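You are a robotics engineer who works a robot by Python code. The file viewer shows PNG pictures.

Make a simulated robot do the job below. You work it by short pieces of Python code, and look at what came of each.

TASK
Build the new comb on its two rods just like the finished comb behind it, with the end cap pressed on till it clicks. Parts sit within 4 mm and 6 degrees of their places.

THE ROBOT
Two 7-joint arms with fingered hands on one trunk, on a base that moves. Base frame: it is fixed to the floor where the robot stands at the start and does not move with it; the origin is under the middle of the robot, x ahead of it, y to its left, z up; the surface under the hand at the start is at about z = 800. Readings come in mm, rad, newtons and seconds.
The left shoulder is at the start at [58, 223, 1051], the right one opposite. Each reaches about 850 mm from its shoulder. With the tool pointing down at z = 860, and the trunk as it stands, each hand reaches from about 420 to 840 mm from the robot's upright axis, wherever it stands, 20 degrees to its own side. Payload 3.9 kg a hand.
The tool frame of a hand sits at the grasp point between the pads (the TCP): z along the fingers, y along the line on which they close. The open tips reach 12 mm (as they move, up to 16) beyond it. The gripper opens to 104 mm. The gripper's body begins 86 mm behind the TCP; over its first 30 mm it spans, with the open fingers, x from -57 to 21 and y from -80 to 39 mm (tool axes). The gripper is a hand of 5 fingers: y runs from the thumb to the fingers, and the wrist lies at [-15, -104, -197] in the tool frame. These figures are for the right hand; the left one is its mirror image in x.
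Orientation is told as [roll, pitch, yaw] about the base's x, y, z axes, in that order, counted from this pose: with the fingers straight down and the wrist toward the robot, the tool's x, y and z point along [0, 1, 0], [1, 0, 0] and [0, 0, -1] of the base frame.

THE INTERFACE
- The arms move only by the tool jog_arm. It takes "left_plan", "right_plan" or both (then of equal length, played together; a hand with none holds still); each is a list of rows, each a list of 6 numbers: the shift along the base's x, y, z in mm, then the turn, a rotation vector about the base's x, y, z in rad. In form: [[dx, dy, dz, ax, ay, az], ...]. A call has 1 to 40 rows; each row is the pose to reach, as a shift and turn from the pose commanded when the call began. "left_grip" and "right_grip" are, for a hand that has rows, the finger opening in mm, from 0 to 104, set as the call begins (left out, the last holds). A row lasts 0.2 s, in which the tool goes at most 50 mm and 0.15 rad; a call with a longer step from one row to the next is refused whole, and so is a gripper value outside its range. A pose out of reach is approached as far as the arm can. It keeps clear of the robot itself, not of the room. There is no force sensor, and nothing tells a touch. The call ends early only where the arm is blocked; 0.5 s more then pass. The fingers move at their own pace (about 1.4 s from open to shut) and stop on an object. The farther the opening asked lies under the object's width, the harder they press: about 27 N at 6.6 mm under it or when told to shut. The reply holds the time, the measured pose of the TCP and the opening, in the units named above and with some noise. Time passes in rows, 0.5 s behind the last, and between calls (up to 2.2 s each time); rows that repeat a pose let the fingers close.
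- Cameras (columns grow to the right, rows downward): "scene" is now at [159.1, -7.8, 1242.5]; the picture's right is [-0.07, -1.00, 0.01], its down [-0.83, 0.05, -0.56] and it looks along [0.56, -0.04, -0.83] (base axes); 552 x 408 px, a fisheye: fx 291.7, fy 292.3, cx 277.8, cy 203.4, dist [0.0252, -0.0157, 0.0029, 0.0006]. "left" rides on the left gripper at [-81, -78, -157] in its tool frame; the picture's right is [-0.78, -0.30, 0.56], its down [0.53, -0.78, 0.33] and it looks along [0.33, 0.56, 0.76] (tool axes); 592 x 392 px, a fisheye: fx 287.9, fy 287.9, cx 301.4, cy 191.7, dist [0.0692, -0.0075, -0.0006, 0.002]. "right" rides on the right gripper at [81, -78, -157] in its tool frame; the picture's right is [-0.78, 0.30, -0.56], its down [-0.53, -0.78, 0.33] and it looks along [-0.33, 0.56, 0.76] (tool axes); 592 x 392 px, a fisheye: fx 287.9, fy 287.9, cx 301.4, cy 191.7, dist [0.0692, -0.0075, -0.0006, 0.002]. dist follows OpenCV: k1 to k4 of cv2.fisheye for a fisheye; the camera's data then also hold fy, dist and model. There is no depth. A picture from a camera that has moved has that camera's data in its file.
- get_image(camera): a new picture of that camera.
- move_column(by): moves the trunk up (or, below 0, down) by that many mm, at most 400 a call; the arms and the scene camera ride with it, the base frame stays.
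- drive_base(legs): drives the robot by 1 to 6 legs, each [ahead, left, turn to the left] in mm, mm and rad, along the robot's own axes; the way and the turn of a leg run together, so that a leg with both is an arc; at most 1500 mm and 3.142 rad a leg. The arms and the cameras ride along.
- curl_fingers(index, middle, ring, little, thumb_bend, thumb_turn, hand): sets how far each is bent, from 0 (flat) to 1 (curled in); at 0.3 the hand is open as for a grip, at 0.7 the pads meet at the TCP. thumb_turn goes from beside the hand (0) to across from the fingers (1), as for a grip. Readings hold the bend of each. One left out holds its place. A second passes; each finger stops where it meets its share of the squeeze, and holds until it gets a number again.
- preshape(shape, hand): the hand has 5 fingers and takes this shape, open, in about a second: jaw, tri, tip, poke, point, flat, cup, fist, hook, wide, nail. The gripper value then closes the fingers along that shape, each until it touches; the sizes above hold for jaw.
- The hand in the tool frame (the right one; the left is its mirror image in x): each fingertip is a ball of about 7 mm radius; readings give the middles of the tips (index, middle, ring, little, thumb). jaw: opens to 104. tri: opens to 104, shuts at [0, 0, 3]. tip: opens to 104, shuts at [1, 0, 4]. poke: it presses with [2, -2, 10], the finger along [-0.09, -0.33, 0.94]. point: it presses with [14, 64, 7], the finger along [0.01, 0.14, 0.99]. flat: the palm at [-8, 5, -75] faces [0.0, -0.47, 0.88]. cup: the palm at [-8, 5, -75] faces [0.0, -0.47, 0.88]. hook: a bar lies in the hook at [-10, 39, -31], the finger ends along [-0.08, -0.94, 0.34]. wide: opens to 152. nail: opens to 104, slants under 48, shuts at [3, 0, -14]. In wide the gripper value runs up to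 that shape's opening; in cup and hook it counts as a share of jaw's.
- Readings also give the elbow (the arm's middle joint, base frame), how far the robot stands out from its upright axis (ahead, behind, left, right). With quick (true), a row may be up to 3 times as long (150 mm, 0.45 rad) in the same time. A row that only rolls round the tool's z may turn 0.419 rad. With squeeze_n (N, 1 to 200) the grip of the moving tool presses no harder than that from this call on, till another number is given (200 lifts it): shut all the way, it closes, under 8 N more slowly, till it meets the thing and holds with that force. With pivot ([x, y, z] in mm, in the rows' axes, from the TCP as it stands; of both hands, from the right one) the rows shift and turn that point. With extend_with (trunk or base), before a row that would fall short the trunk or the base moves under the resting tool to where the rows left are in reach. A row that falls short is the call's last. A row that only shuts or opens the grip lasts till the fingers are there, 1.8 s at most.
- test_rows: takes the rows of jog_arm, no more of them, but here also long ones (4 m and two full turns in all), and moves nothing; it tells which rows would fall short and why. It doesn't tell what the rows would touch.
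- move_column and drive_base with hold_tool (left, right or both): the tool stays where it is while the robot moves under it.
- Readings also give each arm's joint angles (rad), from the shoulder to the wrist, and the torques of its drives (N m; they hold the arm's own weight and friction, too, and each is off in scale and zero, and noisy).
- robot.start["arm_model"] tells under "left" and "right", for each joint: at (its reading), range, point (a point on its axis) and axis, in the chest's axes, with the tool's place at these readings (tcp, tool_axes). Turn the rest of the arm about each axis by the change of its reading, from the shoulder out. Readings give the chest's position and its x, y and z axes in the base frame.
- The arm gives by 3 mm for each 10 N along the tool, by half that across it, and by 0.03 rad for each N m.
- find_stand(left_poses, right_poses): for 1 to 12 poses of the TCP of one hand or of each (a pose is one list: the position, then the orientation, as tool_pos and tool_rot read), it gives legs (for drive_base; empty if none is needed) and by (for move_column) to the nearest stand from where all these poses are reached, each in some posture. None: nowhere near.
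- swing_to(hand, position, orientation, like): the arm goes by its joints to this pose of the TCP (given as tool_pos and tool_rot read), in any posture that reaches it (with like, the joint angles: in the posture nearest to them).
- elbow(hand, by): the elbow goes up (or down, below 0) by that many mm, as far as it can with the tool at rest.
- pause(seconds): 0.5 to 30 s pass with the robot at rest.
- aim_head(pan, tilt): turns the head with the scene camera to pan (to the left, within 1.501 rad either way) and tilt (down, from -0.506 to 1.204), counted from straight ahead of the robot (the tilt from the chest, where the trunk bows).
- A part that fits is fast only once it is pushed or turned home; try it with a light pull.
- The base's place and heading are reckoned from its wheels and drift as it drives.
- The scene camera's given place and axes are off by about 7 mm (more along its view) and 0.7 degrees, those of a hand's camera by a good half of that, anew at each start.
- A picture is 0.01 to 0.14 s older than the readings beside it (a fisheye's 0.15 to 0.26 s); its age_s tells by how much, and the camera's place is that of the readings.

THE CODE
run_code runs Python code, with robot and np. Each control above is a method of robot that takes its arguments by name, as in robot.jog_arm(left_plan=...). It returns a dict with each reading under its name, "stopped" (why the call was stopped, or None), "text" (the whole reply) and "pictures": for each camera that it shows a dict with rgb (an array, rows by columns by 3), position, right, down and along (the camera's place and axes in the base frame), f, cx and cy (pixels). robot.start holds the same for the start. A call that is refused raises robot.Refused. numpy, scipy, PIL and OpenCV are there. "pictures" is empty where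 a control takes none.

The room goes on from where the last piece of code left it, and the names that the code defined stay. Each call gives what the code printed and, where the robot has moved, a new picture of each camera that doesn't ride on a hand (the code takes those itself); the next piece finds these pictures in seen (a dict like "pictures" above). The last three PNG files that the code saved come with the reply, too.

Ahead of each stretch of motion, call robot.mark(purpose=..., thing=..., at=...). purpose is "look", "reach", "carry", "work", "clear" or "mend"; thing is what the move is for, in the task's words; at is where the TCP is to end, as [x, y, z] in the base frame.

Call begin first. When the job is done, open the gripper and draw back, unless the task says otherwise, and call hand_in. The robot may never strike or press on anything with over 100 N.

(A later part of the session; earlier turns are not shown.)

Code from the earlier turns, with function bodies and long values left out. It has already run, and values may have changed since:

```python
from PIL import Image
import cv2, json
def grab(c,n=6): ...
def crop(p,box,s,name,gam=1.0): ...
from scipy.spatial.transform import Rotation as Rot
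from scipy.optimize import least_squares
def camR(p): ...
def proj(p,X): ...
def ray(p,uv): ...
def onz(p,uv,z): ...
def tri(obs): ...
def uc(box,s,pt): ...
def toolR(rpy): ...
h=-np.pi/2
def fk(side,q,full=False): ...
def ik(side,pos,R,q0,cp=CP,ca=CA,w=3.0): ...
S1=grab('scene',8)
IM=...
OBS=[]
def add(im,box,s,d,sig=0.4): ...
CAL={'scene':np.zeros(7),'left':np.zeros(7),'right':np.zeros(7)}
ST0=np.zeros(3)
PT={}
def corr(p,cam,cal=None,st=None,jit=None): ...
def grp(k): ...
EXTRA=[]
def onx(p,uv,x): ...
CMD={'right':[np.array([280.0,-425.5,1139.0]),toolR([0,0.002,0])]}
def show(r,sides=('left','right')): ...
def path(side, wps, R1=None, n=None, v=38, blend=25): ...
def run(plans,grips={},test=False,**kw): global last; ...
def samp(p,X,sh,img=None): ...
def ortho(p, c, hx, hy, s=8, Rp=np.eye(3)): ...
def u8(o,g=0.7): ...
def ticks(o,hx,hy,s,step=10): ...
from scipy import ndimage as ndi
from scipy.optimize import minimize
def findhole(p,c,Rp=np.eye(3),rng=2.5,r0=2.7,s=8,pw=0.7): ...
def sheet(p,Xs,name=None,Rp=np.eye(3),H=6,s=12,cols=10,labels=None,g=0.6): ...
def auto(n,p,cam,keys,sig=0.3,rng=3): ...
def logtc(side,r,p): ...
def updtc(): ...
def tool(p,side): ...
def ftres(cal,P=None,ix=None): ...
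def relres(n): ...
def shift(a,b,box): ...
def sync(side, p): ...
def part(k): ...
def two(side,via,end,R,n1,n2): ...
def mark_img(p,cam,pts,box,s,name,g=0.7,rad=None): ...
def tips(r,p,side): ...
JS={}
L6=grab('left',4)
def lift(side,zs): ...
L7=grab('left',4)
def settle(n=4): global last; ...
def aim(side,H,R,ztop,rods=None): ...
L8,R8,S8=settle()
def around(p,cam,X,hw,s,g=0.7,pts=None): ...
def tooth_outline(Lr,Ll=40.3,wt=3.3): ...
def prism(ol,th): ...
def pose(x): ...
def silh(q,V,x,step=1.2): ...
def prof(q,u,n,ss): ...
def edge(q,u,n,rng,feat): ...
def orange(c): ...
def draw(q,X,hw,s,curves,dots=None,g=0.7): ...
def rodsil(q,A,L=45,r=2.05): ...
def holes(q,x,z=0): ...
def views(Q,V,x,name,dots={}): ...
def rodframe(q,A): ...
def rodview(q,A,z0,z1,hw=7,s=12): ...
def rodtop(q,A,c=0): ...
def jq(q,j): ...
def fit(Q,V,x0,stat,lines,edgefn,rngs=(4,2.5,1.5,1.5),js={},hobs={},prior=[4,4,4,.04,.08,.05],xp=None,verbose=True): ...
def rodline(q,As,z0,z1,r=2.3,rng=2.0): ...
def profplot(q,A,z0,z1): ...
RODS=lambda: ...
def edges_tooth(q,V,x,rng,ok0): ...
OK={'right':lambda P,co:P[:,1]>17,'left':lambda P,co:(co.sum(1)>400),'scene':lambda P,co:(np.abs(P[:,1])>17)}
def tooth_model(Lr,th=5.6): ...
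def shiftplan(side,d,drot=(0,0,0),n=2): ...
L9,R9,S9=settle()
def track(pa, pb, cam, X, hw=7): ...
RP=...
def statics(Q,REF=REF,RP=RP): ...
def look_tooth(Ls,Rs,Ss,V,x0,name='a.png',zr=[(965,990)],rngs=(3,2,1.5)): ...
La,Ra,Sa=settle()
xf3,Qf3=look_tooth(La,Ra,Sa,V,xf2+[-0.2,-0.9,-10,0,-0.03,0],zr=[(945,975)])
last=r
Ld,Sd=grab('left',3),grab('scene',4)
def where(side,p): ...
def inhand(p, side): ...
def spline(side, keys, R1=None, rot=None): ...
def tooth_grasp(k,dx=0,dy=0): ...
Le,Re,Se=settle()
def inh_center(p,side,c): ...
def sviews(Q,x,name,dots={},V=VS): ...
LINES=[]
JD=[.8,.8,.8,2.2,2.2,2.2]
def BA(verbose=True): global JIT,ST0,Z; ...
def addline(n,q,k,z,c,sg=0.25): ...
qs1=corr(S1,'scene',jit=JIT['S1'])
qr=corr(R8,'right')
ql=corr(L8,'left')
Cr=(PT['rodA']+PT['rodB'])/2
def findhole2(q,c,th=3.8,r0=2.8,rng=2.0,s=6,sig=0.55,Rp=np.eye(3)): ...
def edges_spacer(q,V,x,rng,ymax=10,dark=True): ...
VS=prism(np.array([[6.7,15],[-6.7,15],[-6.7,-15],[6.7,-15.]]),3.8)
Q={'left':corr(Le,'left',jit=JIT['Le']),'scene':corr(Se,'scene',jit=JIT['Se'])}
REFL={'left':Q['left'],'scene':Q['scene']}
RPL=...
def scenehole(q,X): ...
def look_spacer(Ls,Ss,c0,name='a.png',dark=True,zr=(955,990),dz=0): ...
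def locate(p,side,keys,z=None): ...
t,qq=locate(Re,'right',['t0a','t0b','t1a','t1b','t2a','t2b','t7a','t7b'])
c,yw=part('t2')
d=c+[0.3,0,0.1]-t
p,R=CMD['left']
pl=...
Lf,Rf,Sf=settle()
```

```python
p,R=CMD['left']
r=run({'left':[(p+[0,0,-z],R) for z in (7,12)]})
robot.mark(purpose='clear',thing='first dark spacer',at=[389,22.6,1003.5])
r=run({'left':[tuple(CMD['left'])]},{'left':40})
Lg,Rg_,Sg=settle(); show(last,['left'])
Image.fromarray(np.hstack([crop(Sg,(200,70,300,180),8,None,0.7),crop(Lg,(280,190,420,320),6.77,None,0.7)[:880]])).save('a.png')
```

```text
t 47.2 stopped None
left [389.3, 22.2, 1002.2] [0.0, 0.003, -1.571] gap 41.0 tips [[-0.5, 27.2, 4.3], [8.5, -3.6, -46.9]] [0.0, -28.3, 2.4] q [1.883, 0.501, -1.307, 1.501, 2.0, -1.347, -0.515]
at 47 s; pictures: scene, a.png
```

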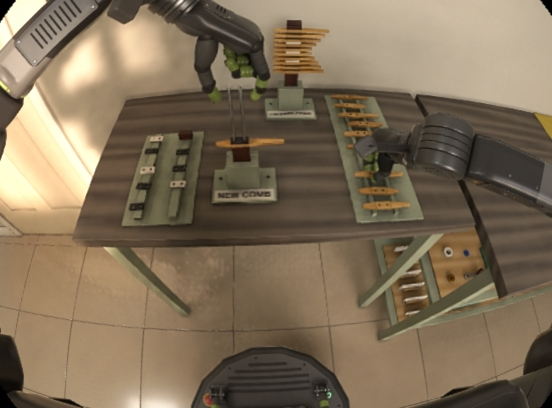

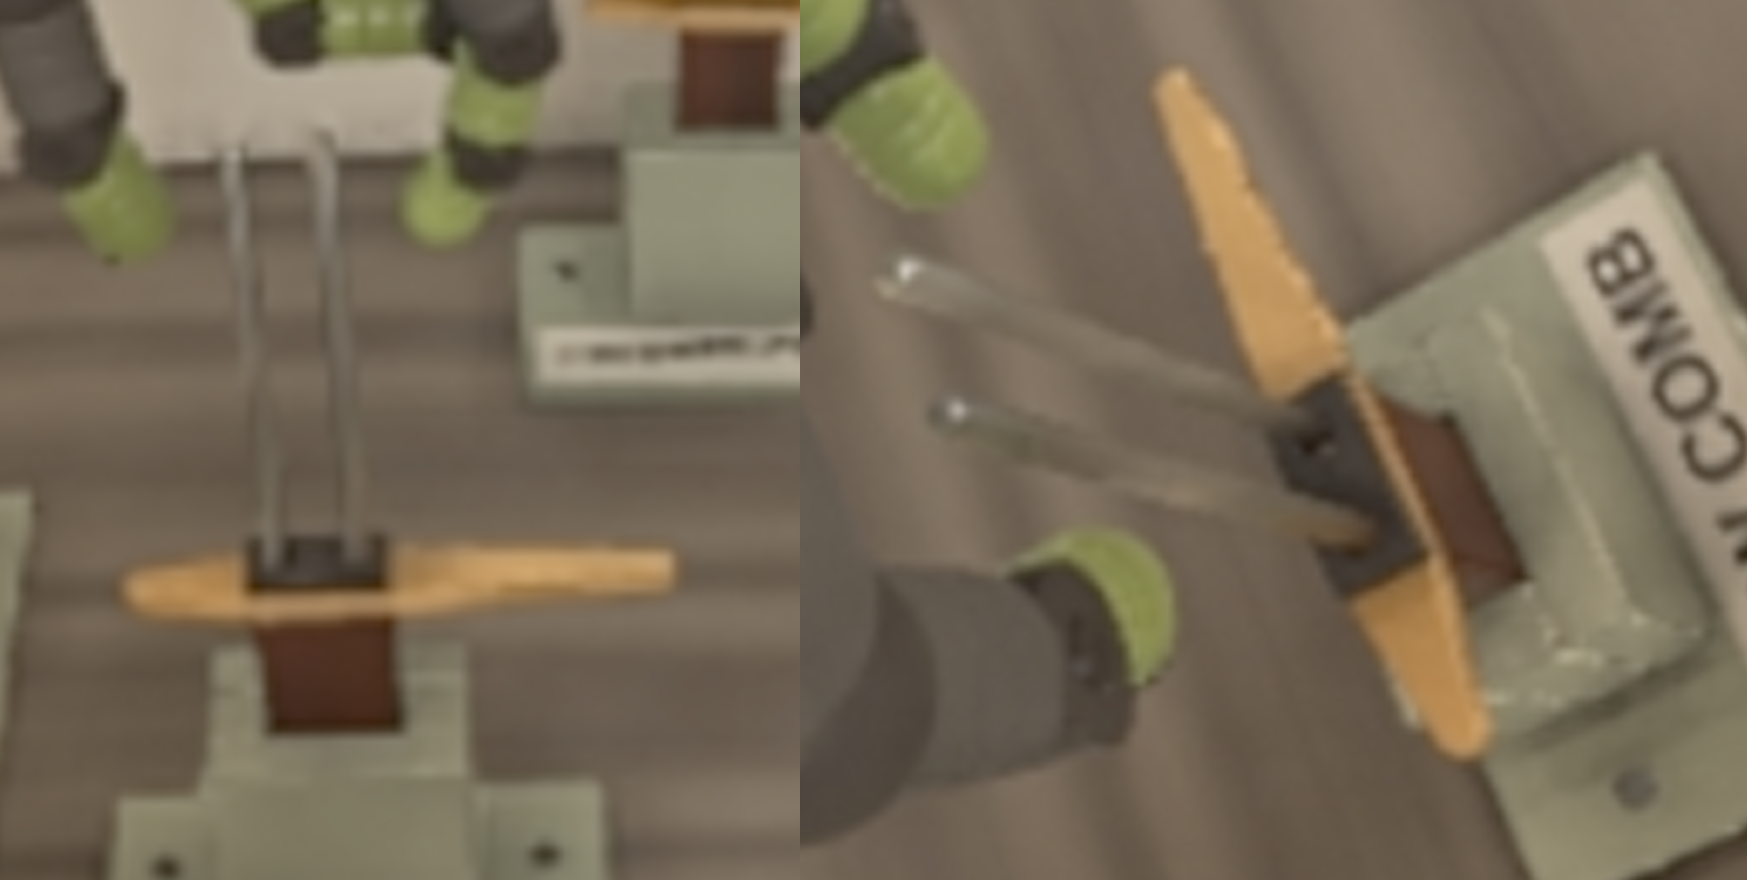

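```python
def spacer_grasp(k):
    c,yw=part(k); return np.array([c[0]+0.3,c[1]+0.3,821.3]),toolR([0,0,h+yw])
def left_to(k):
    g,R=spacer_grasp(k); p=CMD['left'][0]; top=np.array([p[0],p[1],1036.]); n0=max(2,int(np.ceil((1036-p[2])/17)))
    m=np.array([p[0]+(g[0]-p[0])*0.25,p[1]+72,1030]); w=np.array([g[0],g[1]-8,905]); n1=int(np.ceil(np.linalg.norm(w-m)/37))
    return spline('left',[(n0,top),(n0+3,m),(n0+3+n1,w),(n0+5+n1,g+[0,0,26]),(n0+8+n1,g)],R,(n0,n0+3+n1)),g
pl_,g=left_to('B2'); robot.mark(purpose='reach',thing='second dark spacer',at=[float(v) for v in g])
r=run({'left':pl_})
Lh,Rh,Sh=settle(); show(last); where('left',Lh)
def inhand_tooth(p,dz):
    q=inhand(p,'right'); hh=[findhole(q,np.array([-0.3,e,dz]),rng=3)[0] for e in(8,-8)]
    V=tooth_model(58); x=np.r_[(hh[0]+hh[1])/2,0.01,0,np.arctan2(hh[1][0]-hh[0][0],16)]
    for rng in(3,1.5):
        P,u,n=edges_tooth(q,V,x,rng,OK['right'])
        def f(v):
            t,R=pose([v[0],v[1],dz,0.01,0,v[2]]); return np.r_[((proj(q,t+P@R.T)-u)*n).sum(1)/1.0,((t+R@[0,8,0]-hh[0])[:2])/0.15,((t+R@[0,-8,0]-hh[1])[:2])/0.3]
        v=least_squares(f,x[[0,1,5]],loss='soft_l1').x; x=np.r_[v[:2],dz,0.01,0,v[2]]
    print('in hand',x[:3],np.degrees(x[5]).round(2),'holes',hh,len(P)); return x
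def tooth_in_hand(p,keys):
    t,qq=locate(p,'right',keys); return inhand_tooth(p,Z['tooth']-t[2])
print('first:',inhand_tooth(R8,0))
xh=tooth_in_hand(Rh,['t0a','t0b','t1a','t1b','t7a','t7b'])
t,qq=locate(Lh,'left',['A1a','A1b','A2a','A2b','A3b','A4b','B1a','B1b','B2a','B2b']); print(t,part('B2'))
mark_img(qq,'left',list(PT.values()),(230,160,480,392),5,'a.png',0.6);
```

```text
t 50.8 stopped None
left [418.3, 155.5, 820.5] [-0.001, 0.003, -1.508] gap 41.0 tips [[-0.5, 27.2, 4.3], [8.5, -3.6, -46.9]] [0.0, -28.3, 2.4] q [1.545, 0.806, -1.379, 1.546, 1.913, -1.173, -0.869]
right [389.4, -227.3, 822.1] [0.001, -0.053, -0.006] gap 10.4 tips [[8.0, 10.4, 4.1], [-8.7, 12.1, 3.9]] [-0.5, -11.8, 1.8] q [1.635, 1.08, -1.58, 2.185, -2.325, 1.239, -1.897]
left cmd [418.95 154.88 821.3 ] cam-cmd [-2.31  0.31 -0.89]
in hand [-0.66  0.08  0.  ] 1.3 holes [array([-0.96,  8.04,  0.  ]), array([ 0.12, -7.74,  0.  ])] 68
first: [-0.66  0.08  0.    0.01  0.    0.02]
locate ['t0a', 't0b', 't1a', 't1b', 't7b'] j [ 0.77  0.86  0.08  0.34 -1.28 -0.51] res [0.03 0.05 0.07 0.12 0.13]
in hand [-0.45 -0.15 -0.66] 0.81 holes [array([-0.5 ,  7.76, -0.66]), array([-0.49, -8.05, -0.66])] 67
locate ['A1a', 'A1b', 'A2a', 'A2b', 'A3b', 'A4b', 'B1a', 'B1b', 'B2a', 'B2b'] j [ 0.71 -0.99  0.46 -0.67 -0.95  2.17] res [0.2  0.16 0.23 0.15 0.23 0.11 0.06 0.66 1.09 0.77]
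[417.67 154.27 821.  ] (array([418.65, 154.58, 819.97]), np.float64(0.06413959284551952))
at 51 s; pictures: scene, a.png
```

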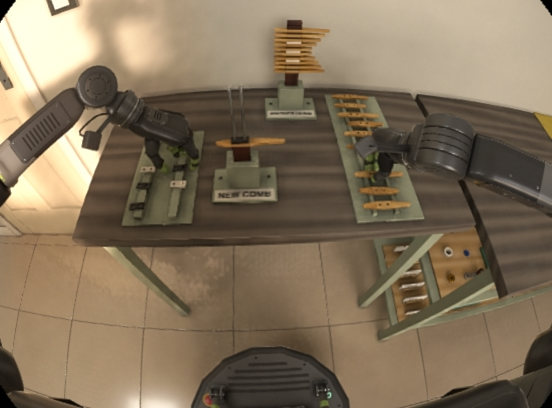

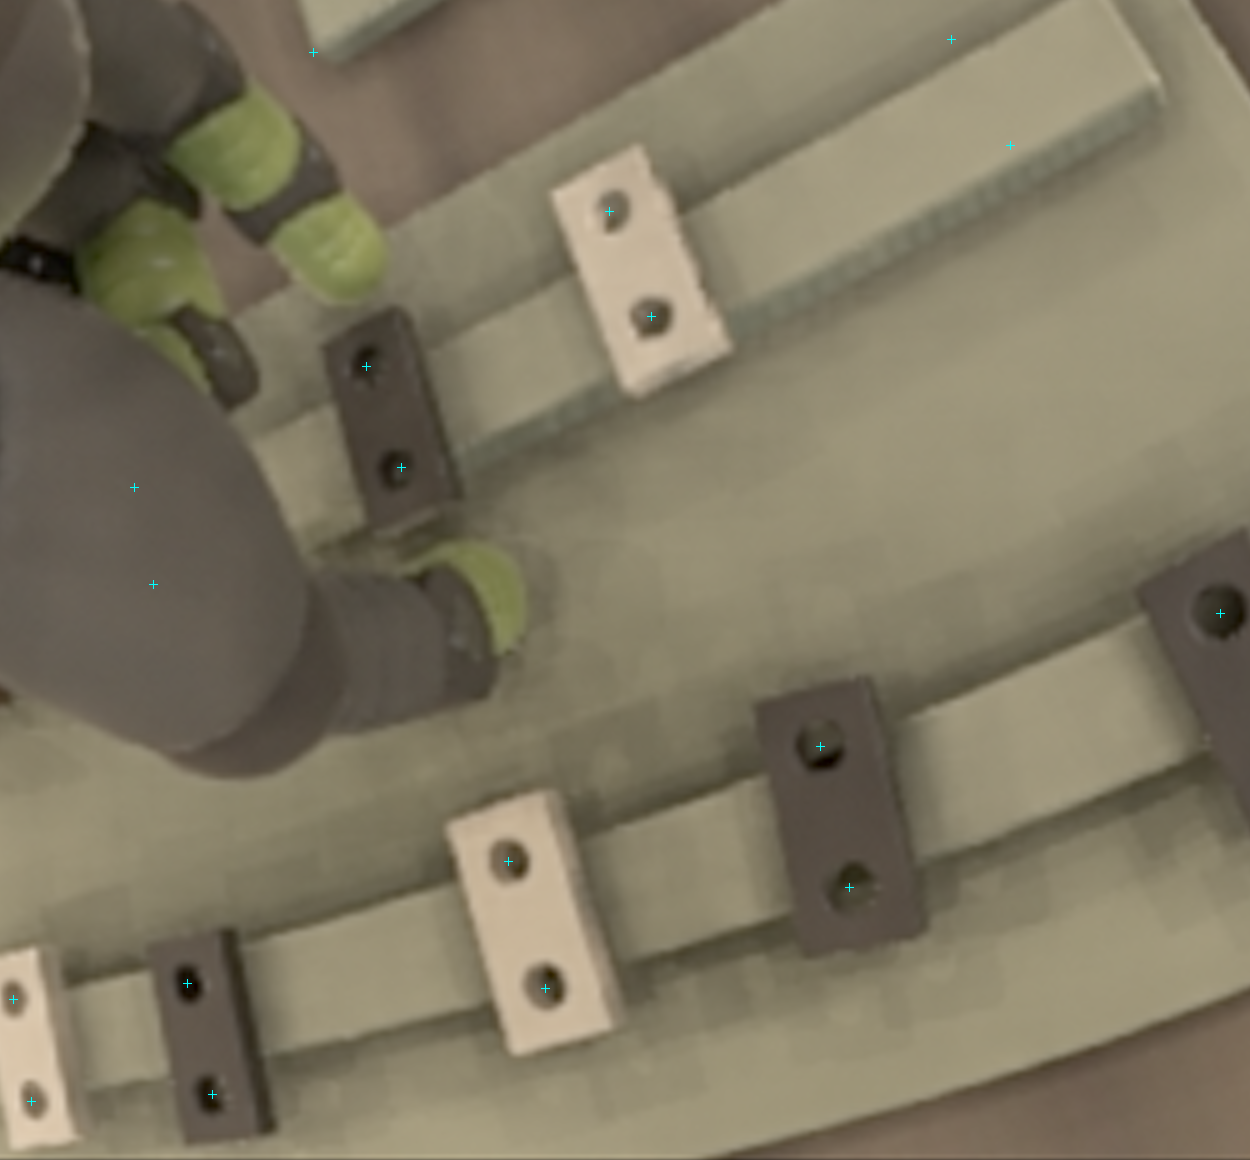

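```python
WHITE=('B1','A2','A4')
def fit_spacer(q,c,yw,dark=True,useholes=(1,1)):
    x=np.r_[c,0,0,yw]; t,R=pose(x); hh=[findhole2(q,t+R@[0,e,0]) for e in(8,-8)]
    V=VS if dark else prism(np.array([[7.2,15],[-7.2,15],[-7.2,-15],[7.2,-15.]]),4)
    for rng in(3,1.5):
        P,u,n=edges_spacer(q,V,x,rng,11,dark)
        def f(v):
            t,R=pose([v[0],v[1],c[2],0,0,v[2]])
            return np.r_[((proj(q,t+P@R.T)-u)*n).sum(1)/0.5,((t+R@[0,8,0]-hh[0][0])[:2])/0.3*useholes[0],((t+R@[0,-8,0]-hh[1][0])[:2])/0.3*useholes[1]]
        v=least_squares(f,x[[0,1,5]],loss='soft_l1').x; x=np.r_[v[:2],c[2],0,0,v[2]]
    return x,V
def setpart(k,x):
    t,R=pose(x); PT[k+'a']=t+R@[0,8,0]; PT[k+'b']=t+R@[0,-8,0]
T=[]
for k in['B2','B1','A1','A2','A3','A4']:
    c,yw=part(k); x,Vv=fit_spacer(qq,c,yw,k not in WHITE); print(k,x[:3]-c,np.degrees([yw,x[5]])); T.append(draw(qq,c,(30,30),8,[silh(qq,Vv,x)[1],holes(qq,x)],None,0.6)); setpart(k,x)
Image.fromarray(np.vstack([np.hstack(T[:3]),np.hstack(T[3:])])).save('a.png')
```

```text
B2 [ 0.19 -1.08  0.  ] [ 3.67 -0.22]
B1 [-0.18  0.17  0.  ] [-0.1   0.03]
A1 [-0.22  0.18  0.  ] [-8.24 -8.25]
A2 [-0.13 -0.08  0.  ] [-0.09 -0.38]
A3 [-0.26 -0.    0.  ] [-0.03 -1.97]
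A4 [ 1.49 -0.1   0.  ] [ -1.01 -14.81]
at 51 s; pictures: a.png
```

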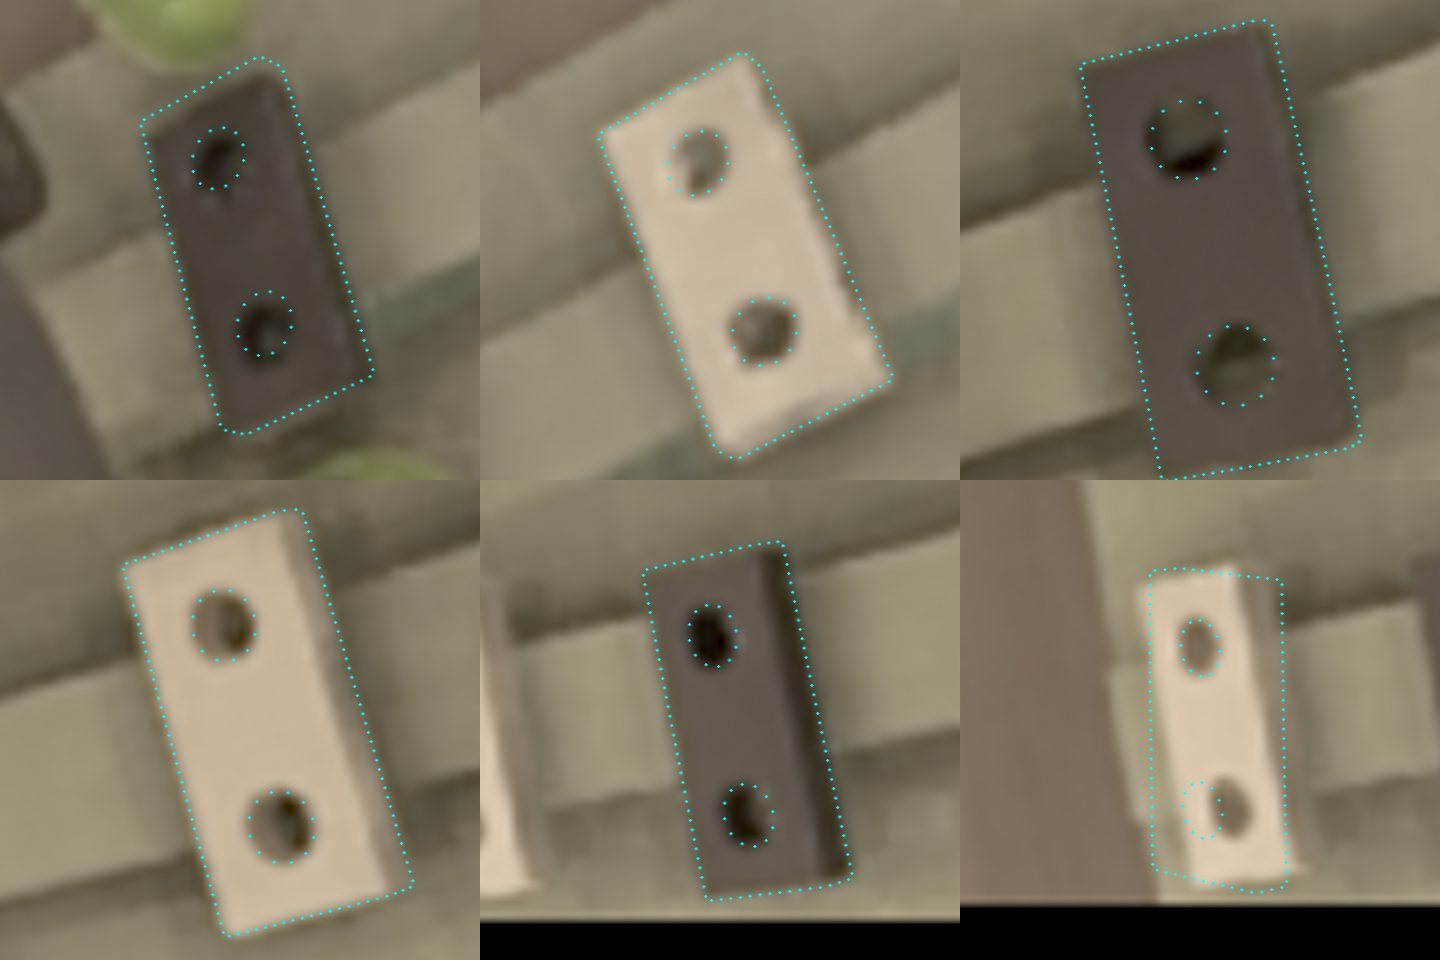

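```python
for e,d in(('a',8),('b',-8)): PT['A4'+e]=findhole(qq,np.array([510.4,225+d,820]),rng=3)[0]
print(part('A4'))
def close(side,d,R=None):
    R=CMD[side][1] if R is None else R
    return run({side:[(CMD[side][0]+d,R)]*2},{side:0})
robot.mark(purpose='reach',thing='second dark spacer',at=[418.8,154.2,820.4])
r=close('left',np.array([1.1,-0.1,-0.6]),toolR([0,0,h])); show(r,['left'])
OFFR=np.array([-0.86,0.5,1.0])
def right_to_rods(xh,ztop=1027.5,roll=-0.018):
    R=toolR([roll,-0.05,-xh[5]]); gl=np.array([Cr[0],Cr[1],ztop])-OFFR-xh[:3]; p=CMD['right'][0]
    a=np.array([p[0],p[1]+3,880]); b=np.array([p[0]+(gl[0]-p[0])*0.65,-135,1028]); n1=int(np.ceil(np.linalg.norm(b-a)/38))
    return spline('right',[(1,p+[0,0,6]),(2,p+[0,0,26]),(3,a),(3+n1,b),(6+n1,[gl[0],-25,1052]),(8+n1,gl+[0,-4,19]),(9+n1,gl+[0,0,10]),(11+n1,gl)],R,(3,7+n1)),gl
def left_standby():
    p=CMD['left'][0]; e=np.array([362,157,896.]); n=max(3,int(np.ceil(np.linalg.norm(e-p)/32)))
    return spline('left',[(1,p+[0,0,6]),(2,p+[0,0,24]),(2+n,e)],toolR([0,0,h]),(2,2+n))
pr,g=right_to_rods(xh); robot.mark(purpose='carry',thing='second tooth (66 mm)',at=[float(v) for v in g])
r=run({'right':pr,'left':left_standby()})
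Li,Ri,Si=settle(); show(last); where('right',Ri)
REF={'right':corr(R8,'right',jit=JIT['R8']),'left':corr(L8,'left',jit=JIT['L8']),'scene':corr(Se,'scene',jit=JIT['Se'])}
def look_tooth(Ls,Rs,Ss,V,x0,name='a.png',zr=(965,990),rngs=(3.5,2,1.5),xh=None,verbose=False):
    Q={'right':corr(Rs,'right'),'left':corr(Ls,'left'),'scene':corr(Ss,'scene')}
    stat=statics(Q,REF,RP); cl,ll=rodline(Q['left'],RODS(),998,1011); cr,lr=rodline(Q['right'],RODS(),*zr,r=2.45,rng=2.6)
    e=[rodframe(Q['left'],A)[1] for A in RODS()]
    ll=[(X+0.3*ee,u,n) for (X,u,n),ee in zip(ll,e)]   # the highlight biases this reading
    lines={'left':[(l,0.2) for l in ll],'right':[(l,0.3) for l in lr]}; print('rod lines',round(cl,2),round(cr,2),'statics',{c:len(v) for c,v in stat.items()})
    hobs={}
    if xh is not None:
        t,R=tool(Rs,'right'); M=R@toolR([0,-0.05,0]).T; tt,Rr=pose(xh)
        hobs={'right':[(np.array([0,e,0.]),proj(Q['right'],t+M@(tt+Rr@[0,e,0]))[0],0.25) for e in(8,-8)]}
    xf,Qf,dots,J=fit(Q,V,x0,stat,lines,lambda c,q,x,r:edges_tooth(q,V,x,r,OK[c]),rngs=rngs,hobs=hobs,verbose=verbose,prior=[4,4,4,.04,.03,.05])
    views(Qf,V,xf,name,dots); return xf,Qf
xh2=inhand_tooth(Ri,xh[2])
xf,Qf=look_tooth(Li,Ri,Si,tooth_model(66),np.r_[Cr[:2],1027.5,0,0,0],xh=xh2,verbose=True)
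print('threaded reference:'); _=look_tooth(La,Ra,Sa,tooth_model(74),xf3,name='b.png',zr=(945,975),xh=inhand_tooth(R9,0))
```

```text
(array([508.78, 224.02, 820.  ]), np.float64(0.009150339484391484))
t 51.7 stopped None
left [419.5, 154.6, 820.9] [-0.004, 0.002, -1.57] gap 26.1 tips [[-0.3, 22.2, 3.8], [8.6, -3.6, -47.4]] [-0.9, -21.0, 3.6] q [1.541, 0.785, -1.37, 1.51, 1.936, -1.216, -0.941]
t 56.6 stopped None
left [362.2, 157.8, 896.8] [-0.002, 0.001, -1.569] gap 27.0 tips [[-0.8, 20.1, 4.0], [8.0, -2.4, -58.4]] [-0.7, -19.3, 2.3] q [1.649, 0.911, -1.319, 1.766, 1.979, -1.274, -0.744]
right [389.9, 26.1, 1027.8] [-0.016, -0.046, -0.008] gap 10.1 tips [[9.3, 11.2, 4.9], [-7.7, 10.9, 2.9]] [0.5, -13.1, 3.0] q [2.089, 0.244, -1.424, 1.74, -1.89, 1.698, -1.691]
right cmd [ 390.11   24.56 1027.16] cam-cmd [-0.9   0.81  1.12]
in hand [-0.87  0.69 -0.66] -1.07 holes [array([-0.61,  8.52, -0.66]), array([-1.24, -7.2 , -0.66])] 67
rod lines 0.98 0.23 statics {'right': 6, 'left': 9, 'scene': 7}
   right stat [-0.16  0.06  0.19 -0.52 -0.32 -0.15  0.24  0.33  0.05  0.01  0.27 -0.01]
   right line [-0.27 -0.26]
   right hole [-0.22 -0.09 -0.46 -0.15]
   right edge [67.    0.13  0.4 ]
   left stat [ 0.11  0.01  0.38 -0.01 -0.23 -0.23 -0.02  0.04  0.02  0.04  0.09 -0.04 -0.08  0.17  0.    0.15 -0.08  0.01]
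   left line [0.   0.02]
   left edge [65.    0.02  0.26]
   scene stat [-0.03  0.29 -0.2   0.18  0.13 -0.17 -0.07 -0.23 -0.12  0.18 -0.23  0.02 -0.08 -0.21]
   scene edge [102.     0.27   0.47]
   J [-0.05  0.49 -0.14 -2.5  -0.41 -0.36 -0.98  0.13  0.05  0.87 -0.43  0.37 -0.04 -0.19 -0.06 -0.05  0.22 -0.09]
part [ 388.49   26.2  1027.33] off [-0.32  1.29] deg [ 0.58  1.48 -1.22] sd [0.26 0.34 0.23] [0.16 1.04 0.21]
threaded reference:
in hand [-0.55  0.23  0.  ] 1.54 holes [array([-0.91,  8.23,  0.  ]), array([ 0.3 , -7.85,  0.  ])] 68
rod lines -0.7 -0.55 statics {'right': 6, 'left': 9, 'scene': 7}
part [ 389.16   25.72 1015.38] off [0.35 0.8 ] deg [-0.48  2.84 -0.44] sd [0.34 0.41 0.26] [0.16 1.07 0.21]
at 57 s; pictures: scene, a.png, b.png
```

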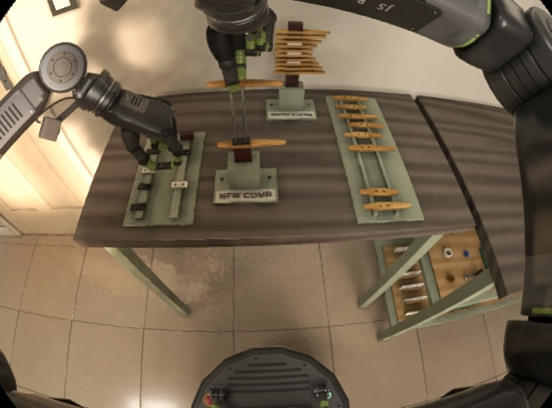

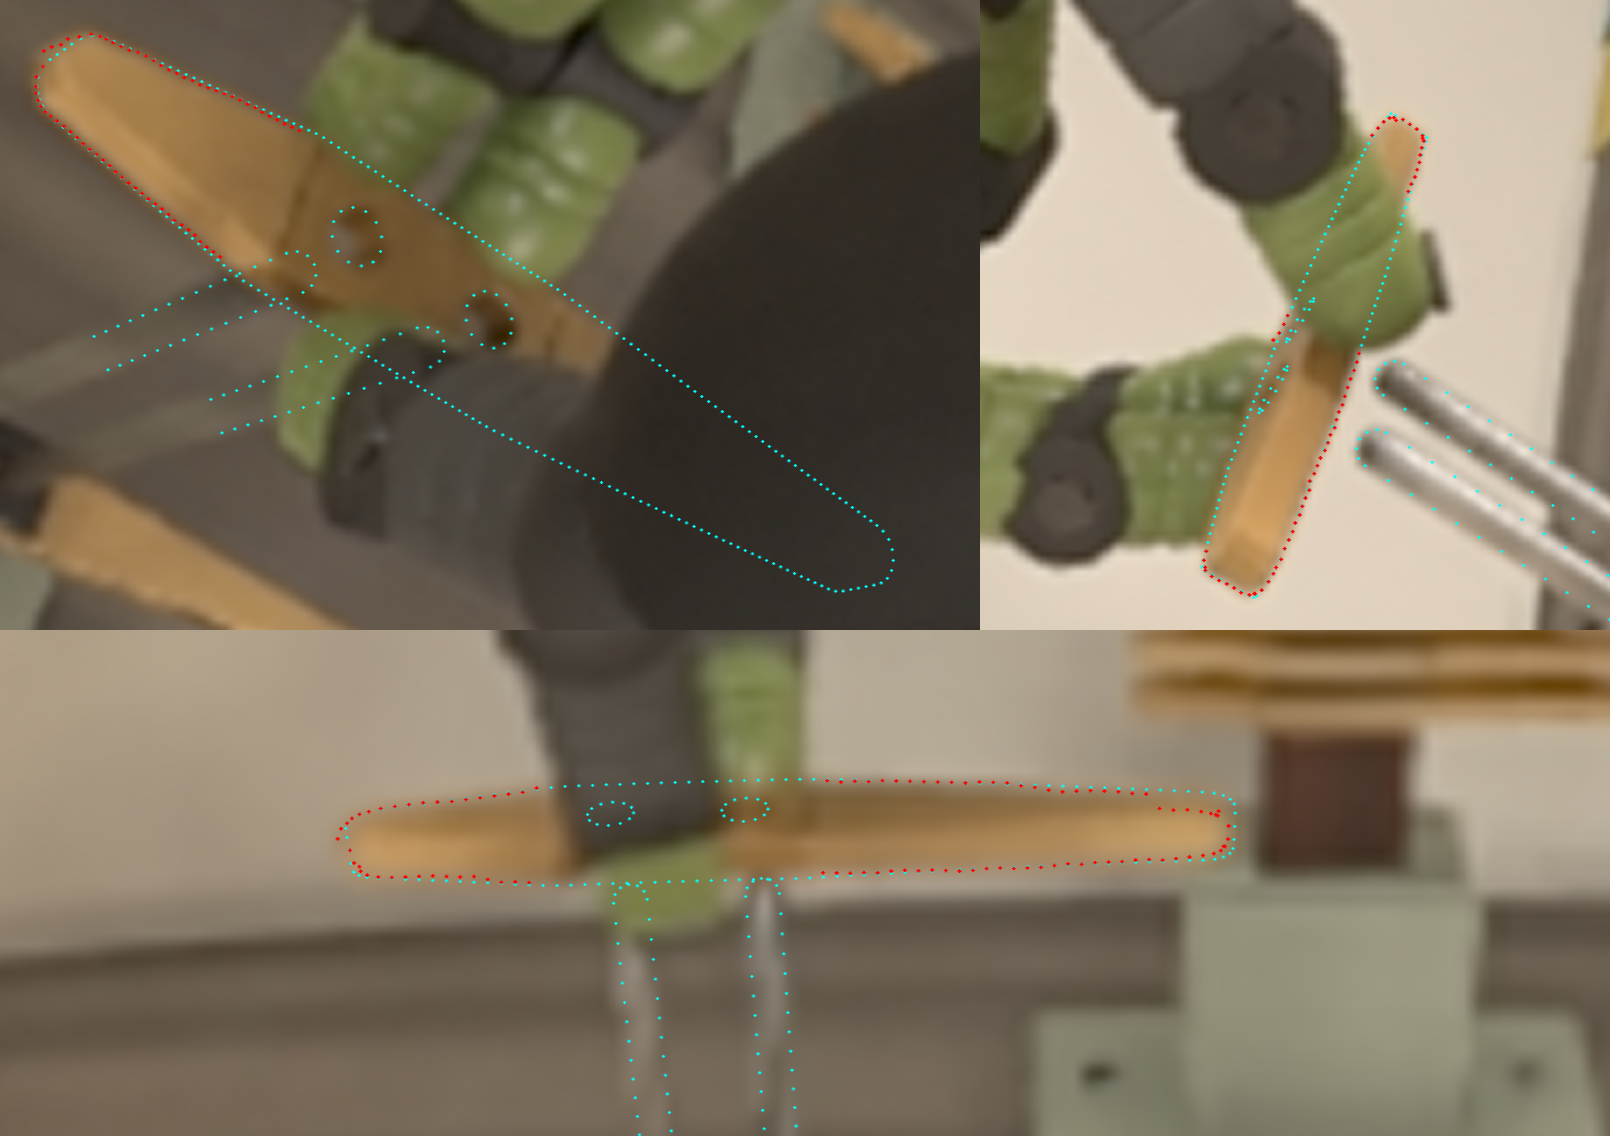

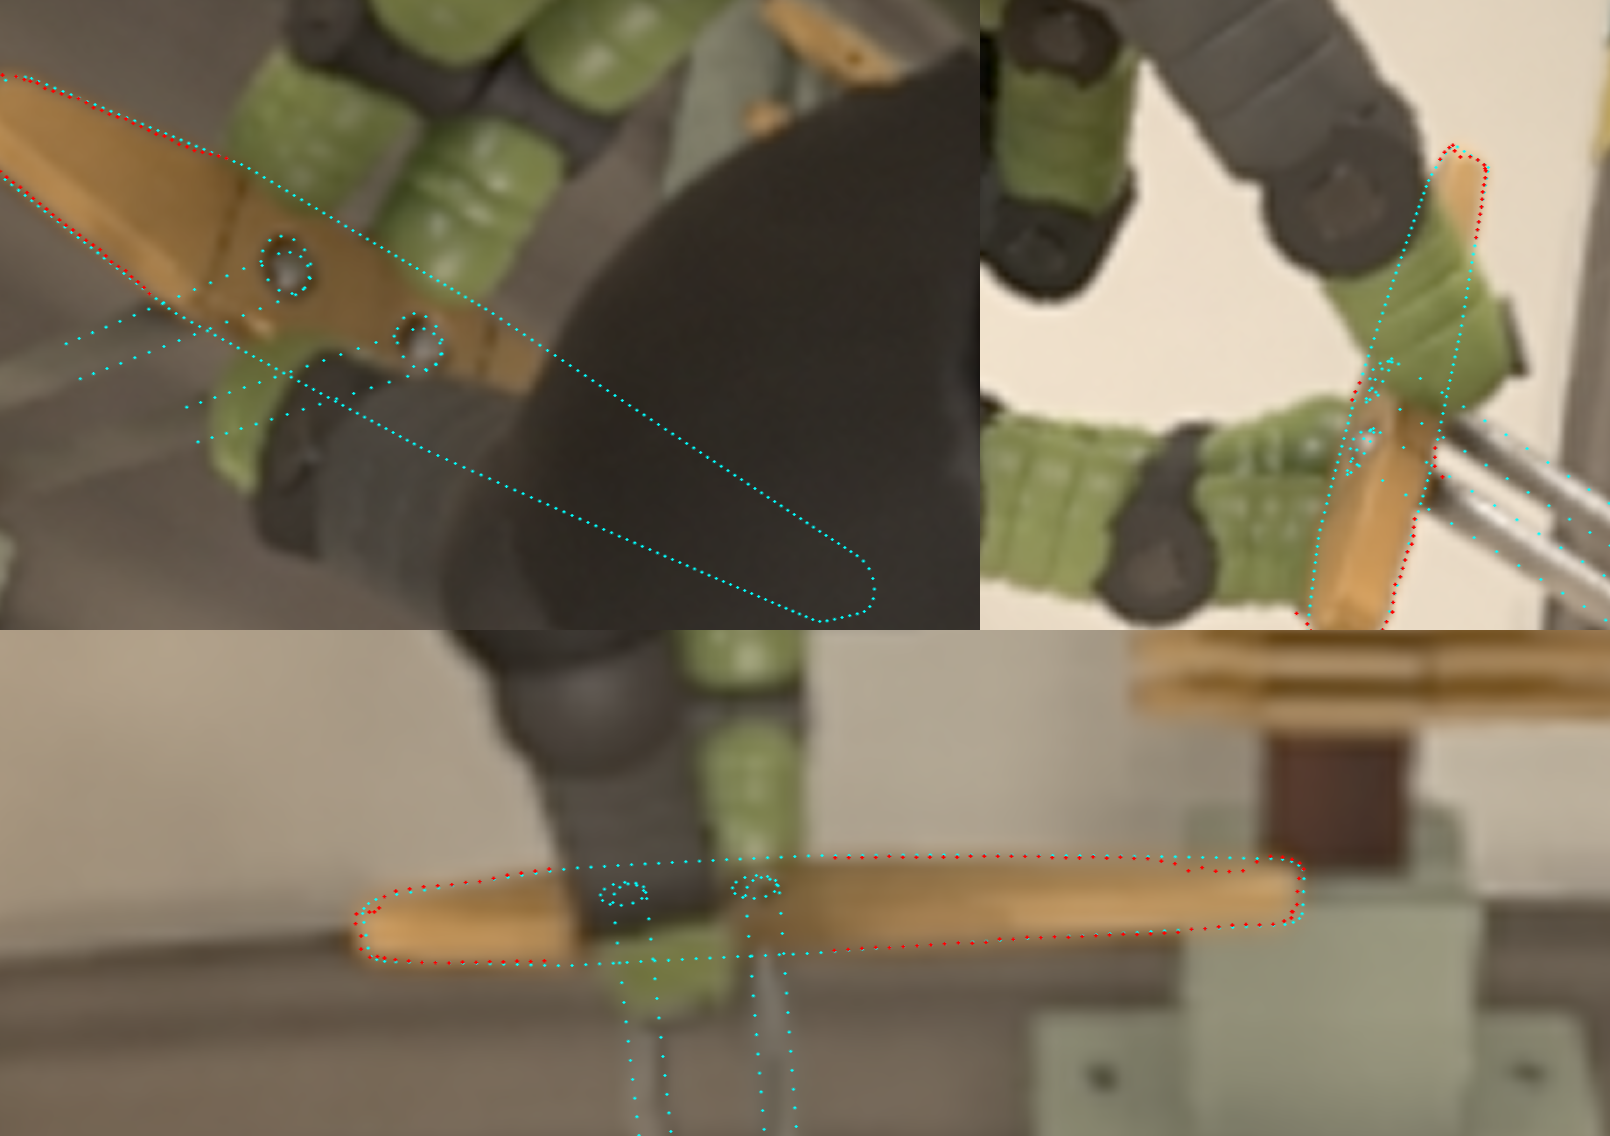

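```python
def thread(side,d,dz,drot=(0,0,0)):
    p,R=CMD[side]; R2=Rot.from_rotvec(np.radians(drot)).as_matrix()@R
    return [(p+[d[0],d[1],-z],R2) for z in np.array([0.2,0.4,0.58,0.78,1.0])*dz]
robot.mark(purpose='carry',thing='second tooth (66 mm)',at=[389.5,25,1015])
r=run({'right':thread('right',(0.5,-0.8),13,(-0.4,0,0.8))})
Lj,Rj,Sj=settle(); show(last,['right'])
xf2,_=look_tooth(Lj,Rj,Sj,tooth_model(66),xf+[0.5,-0.8,-13,-0.007,0,0.014],zr=(955,980),xh=xh2)
```

```text
t 58.4 stopped None
right [389.6, 25.4, 1016.0] [-0.027, -0.055, 0.0] gap 10.1 tips [[9.3, 11.2, 4.9], [-7.7, 10.9, 2.9]] [0.5, -13.1, 3.0] q [2.07, 0.25, -1.445, 1.765, -1.916, 1.686, -1.681]
rod lines 0.2 -0.17 statics {'right': 6, 'left': 9, 'scene': 7}
part [ 389.37   25.5  1013.56] off [0.56 0.58] deg [ 0.13  1.49 -0.67] sd [0.35 0.39 0.27] [0.2  1.12 0.23]
at 58 s; pictures: scene, a.png
```

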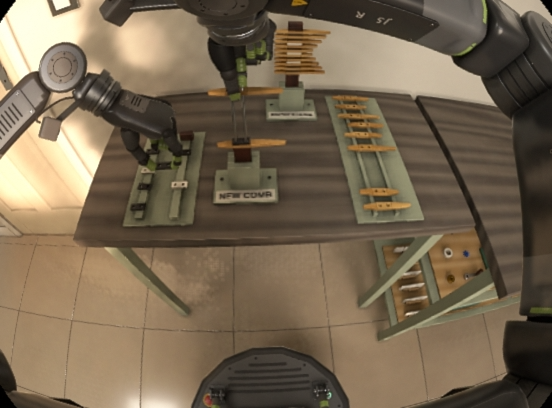

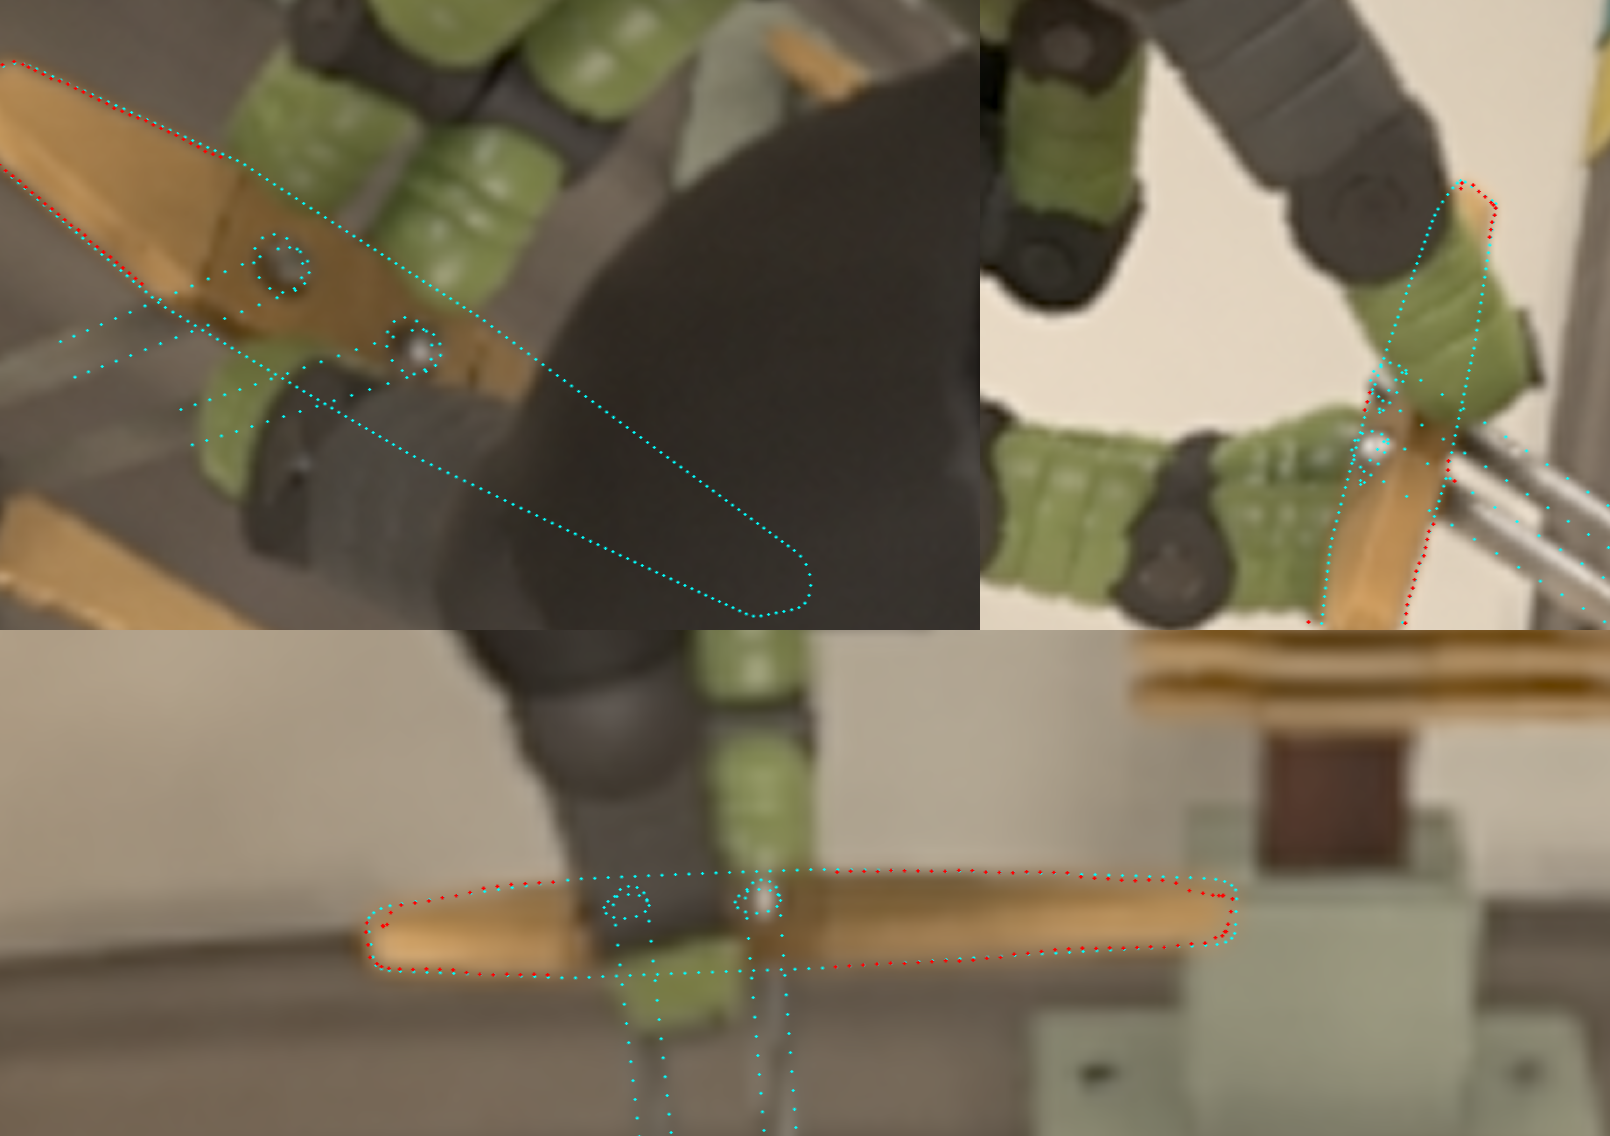

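```python
OFFL=np.array([-1.1,-1.3,-0.8])
def inhand_spacer(p,dz=-0.5,dark=True):
    q=inhand(p,'left'); tp=np.array(last['left_fingertips']); y0=-(tp[0,1]+tp[4,1])/2+0.6
    x,V=fit_spacer(q,np.array([-0.5,y0,dz]),0,dark,useholes=(0.6,1)); x2,V=fit_spacer(q,x[:3],x[5],dark,useholes=(0.6,1))
    print('spacer in hand',x2[:3],np.degrees(x2[5]).round(2),'guess y',round(y0,2))
    return x2,draw(q,x2[:3],(35,35),8,[silh(q,V,x2)[1],holes(q,x2)],None,0.55)
def left_to_rods(xl,ztop=1026.5,wait=2):
    gl=np.array([Cr[0],Cr[1],ztop])-OFFL-xl[:3]; w=wait
    return spline('left',[(w,CMD['left'][0]),(w+5,[378,140,1020]),(w+7,[386,92,1048]),(w+11,gl+[0,0,17]),(w+14,gl)],toolR([0,0,h-xl[5]])),gl
def right_to(k,dx=0,dy=0):
    g,Rg=tooth_grasp(k,dx+0.7,dy+0.2); g[2]=819.8; p=CMD['right'][0]; top=np.array([p[0],p[1],1032.]); n0=max(2,int(np.ceil((1032-p[2])/19)))
    m=np.array([p[0]+(g[0]-p[0])*0.25,-105,1025]); w=np.array([g[0],g[1]+10,900]); n1=int(np.ceil(np.linalg.norm(w-m)/36))
    return spline('right',[(n0,top),(n0+1,top+[0,-14,13]),(n0+4,m),(n0+4+n1,w),(n0+6+n1,g+[0,0,24]),(n0+9+n1,g)],Rg,(n0+1,n0+5+n1)),g
def lower_release(side,ztop_now,ztop,opening,thing):
    p,R=CMD[side]; dz=ztop_now-ztop; n=max(1,int(np.ceil(dz/11))); u=(1-np.cos(np.pi*np.arange(1,n+1)/n))/2*0.6+0.4*np.arange(1,n+1)/n
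    e=[float(v) for v in p-[0,0,dz]]
    if dz>0.5:
        robot.mark(purpose='carry',thing=thing,at=e); run({side:[(p-[0,0,dz*x],R) for x in u]})
    robot.mark(purpose='clear',thing=thing,at=e); return run({side:[tuple(CMD[side])]},{side:opening})
xl,o=inhand_spacer(Lj); Image.fromarray(o).save('c.png')
r=lower_release('right',xf2[2],965,21,'second tooth (66 mm)'); show(r,['right'])
pr,g=right_to('t0',dx=-1.5); pl_,gl=left_to_rods(xl,wait=3)
run({'right':pr,'left':pl_},test=True)
```

```text
spacer in hand [-0.19 -0.19 -0.5 ] 0.29 guess y 0.2
t 61.4 stopped None
right [389.4, 25.0, 966.8] [-0.026, -0.055, -0.002] gap 19.9 tips [[9.3, 17.3, 3.9], [-7.9, 18.3, 3.9]] [-0.1, -18.3, 3.6] q [1.998, 0.262, -1.51, 1.831, -1.995, 1.644, -1.611]
every row is in reach
left fingertips at the last pose, as now bent (base frame): [[389.0, 6.0, 1024.0], [398.0, 28.0, 1086.0], [415.0, 30.0, 1094.0], [427.0, 31.0, 1098.0], [389.0, 45.0, 1025.0]]
right fingertips at the last pose, as now bent (base frame): [[330.0, -218.0, 818.0], [330.0, -235.0, 818.0], [303.0, -252.0, 879.0], [301.0, -264.0, 884.0], [294.0, -227.0, 817.0]]
at 61 s; pictures: scene, c.png
```

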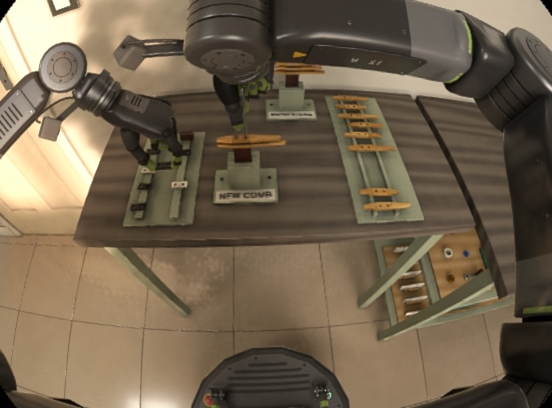

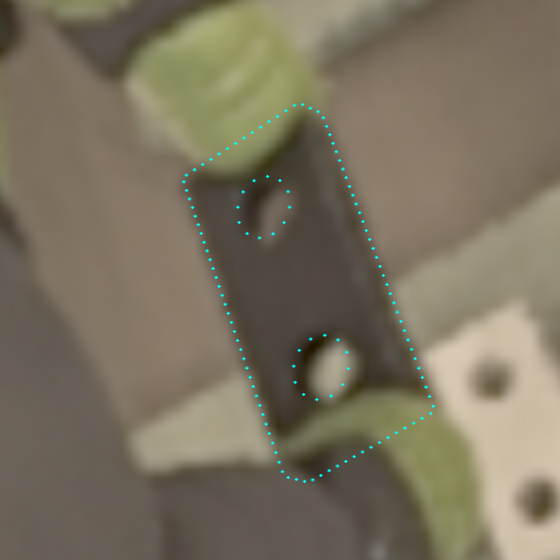

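```python
def look_spacer(Ls,Ss,xl,name='a.png',dark=True,zr=(965,995),verbose=False):
    Q={'left':corr(Ls,'left'),'scene':corr(Ss,'scene')}; stat=statics(Q,REFL,RPL)
    t,R=tool(Ls,'left'); M=R@toolR([0,0,h]).T; tt,Rr=pose(xl)
    x0=np.r_[t+M@tt,Rot.from_matrix(M@Rr).as_euler('xyz')]
    hobs={'left':[(np.array([0,e,0.]),proj(Q['left'],t+M@(tt+Rr@[0,e,0]))[0],0.3) for e in(8,-8)]}
    cl,ll=rodline(Q['left'],RODS(),*zr,r=2.45,rng=2.6); print('rod line',round(cl,2),'statics',{c:len(v) for c,v in stat.items()})
    V=VS if dark else VW; none=(np.zeros((0,3)),np.zeros((0,2)),np.zeros((0,2)))
    xf,Qf,dots,J=fit(Q,V,x0,stat,{'left':[(l,0.3) for l in ll]},lambda c,q,x,r:edges_spacer(q,V,x,r,9,dark) if (dark or c=='left') else none,rngs=(2.5,1.5),hobs=hobs,prior=[2,2,1.0,.03,.05,.03],js={'left':[.8,.8,.8,2,2,2]},verbose=verbose)
    print('J',J[0]); sviews(Qf,xf,name,dots,V); return xf,Qf
VW=prism(np.array([[7.2,15],[-7.2,15],[-7.2,-15],[7.2,-15.]]),4)
TEETH=['t0','t1','t4','t5','t6','t7','t8','t9']
def grasp_check(p,k,keys,name='b.png'):
    t,qq=locate(p,'right',keys); c,yw=part(k); hh=[findhole(qq,PT[k+e],rng=3)[0] for e in 'ab']; cc=(hh[0]+hh[1])/2
    print('TCP',t,'tooth',cc,'was',c,'yaw',np.degrees([yw,np.arctan2(hh[1][0]-hh[0][0],16)]))
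    mark_img(qq,'right',list(PT.values()),(200,140,400,340),4,name); return cc+[0.3,0,0.1]-t
robot.mark(purpose='carry',thing='second dark spacer (right hand reaches for the third tooth)',at=[float(v) for v in gl])
r=run({'right':pr,'left':pl_})
Lk,Rk,Sk=settle(); show(last); where('left',Lk)
xl,o=inhand_spacer(Lk)
xs,Qs=look_spacer(Lk,Sk,xl)
dR=grasp_check(Rk,'t0',['t0a','t0b','t1a','t4a','t4b','t5a','t5b','t7a','t7b']); print(dR)
crop(Sk,(200,70,300,180),7,'c.png',0.7);
```

```text
t 66.8 stopped None
left [390.0, 26.4, 1027.5] [-0.004, 0.003, -1.576] gap 26.9 tips [[-0.8, 20.1, 4.0], [8.0, -2.4, -58.4]] [-1.8, -19.2, 2.5] q [1.922, 0.483, -1.288, 1.45, 2.03, -1.396, -0.524]
right [312.0, -227.6, 824.7] [0.004, -0.056, 0.0] gap 19.7 tips [[9.2, 16.6, 4.6], [-7.9, 18.3, 3.9]] [-0.1, -18.3, 3.6] q [1.642, 1.211, -1.618, 2.456, -2.384, 1.312, -1.78]
left cmd [ 390.1    26.41 1027.8 ] cam-cmd [-1.68  0.53 -0.14]
spacer in hand [ 0.03 -0.26 -0.5 ] -0.32 guess y 0.15
rod line 0.1 statics {'left': 9, 'scene': 7}
part [ 388.57   26.37 1027.34] off [-0.24  1.45] deg [ 0.46 -0.27 -0.76] sd [0.54 0.54 0.53] [1.28 1.7  0.88]
J [ 0.31 -0.81 -1.17 -0.33 -2.35 -0.07]
locate ['t0a', 't0b', 't4a', 't4b', 't5a', 't5b'] j [ 0.01 -1.7  -0.33 -0.47  0.55  0.4 ] res [0.11 0.1  1.25 1.39 0.47 0.46]
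TCP [ 312.11 -228.34  824.06] tooth [ 313.43 -227.8   821.06] was [ 313.48 -227.86  821.06] yaw [-0.05  0.09]
[ 1.62  0.54 -2.9 ]
at 67 s; pictures: scene, a.png, b.png, c.png
```

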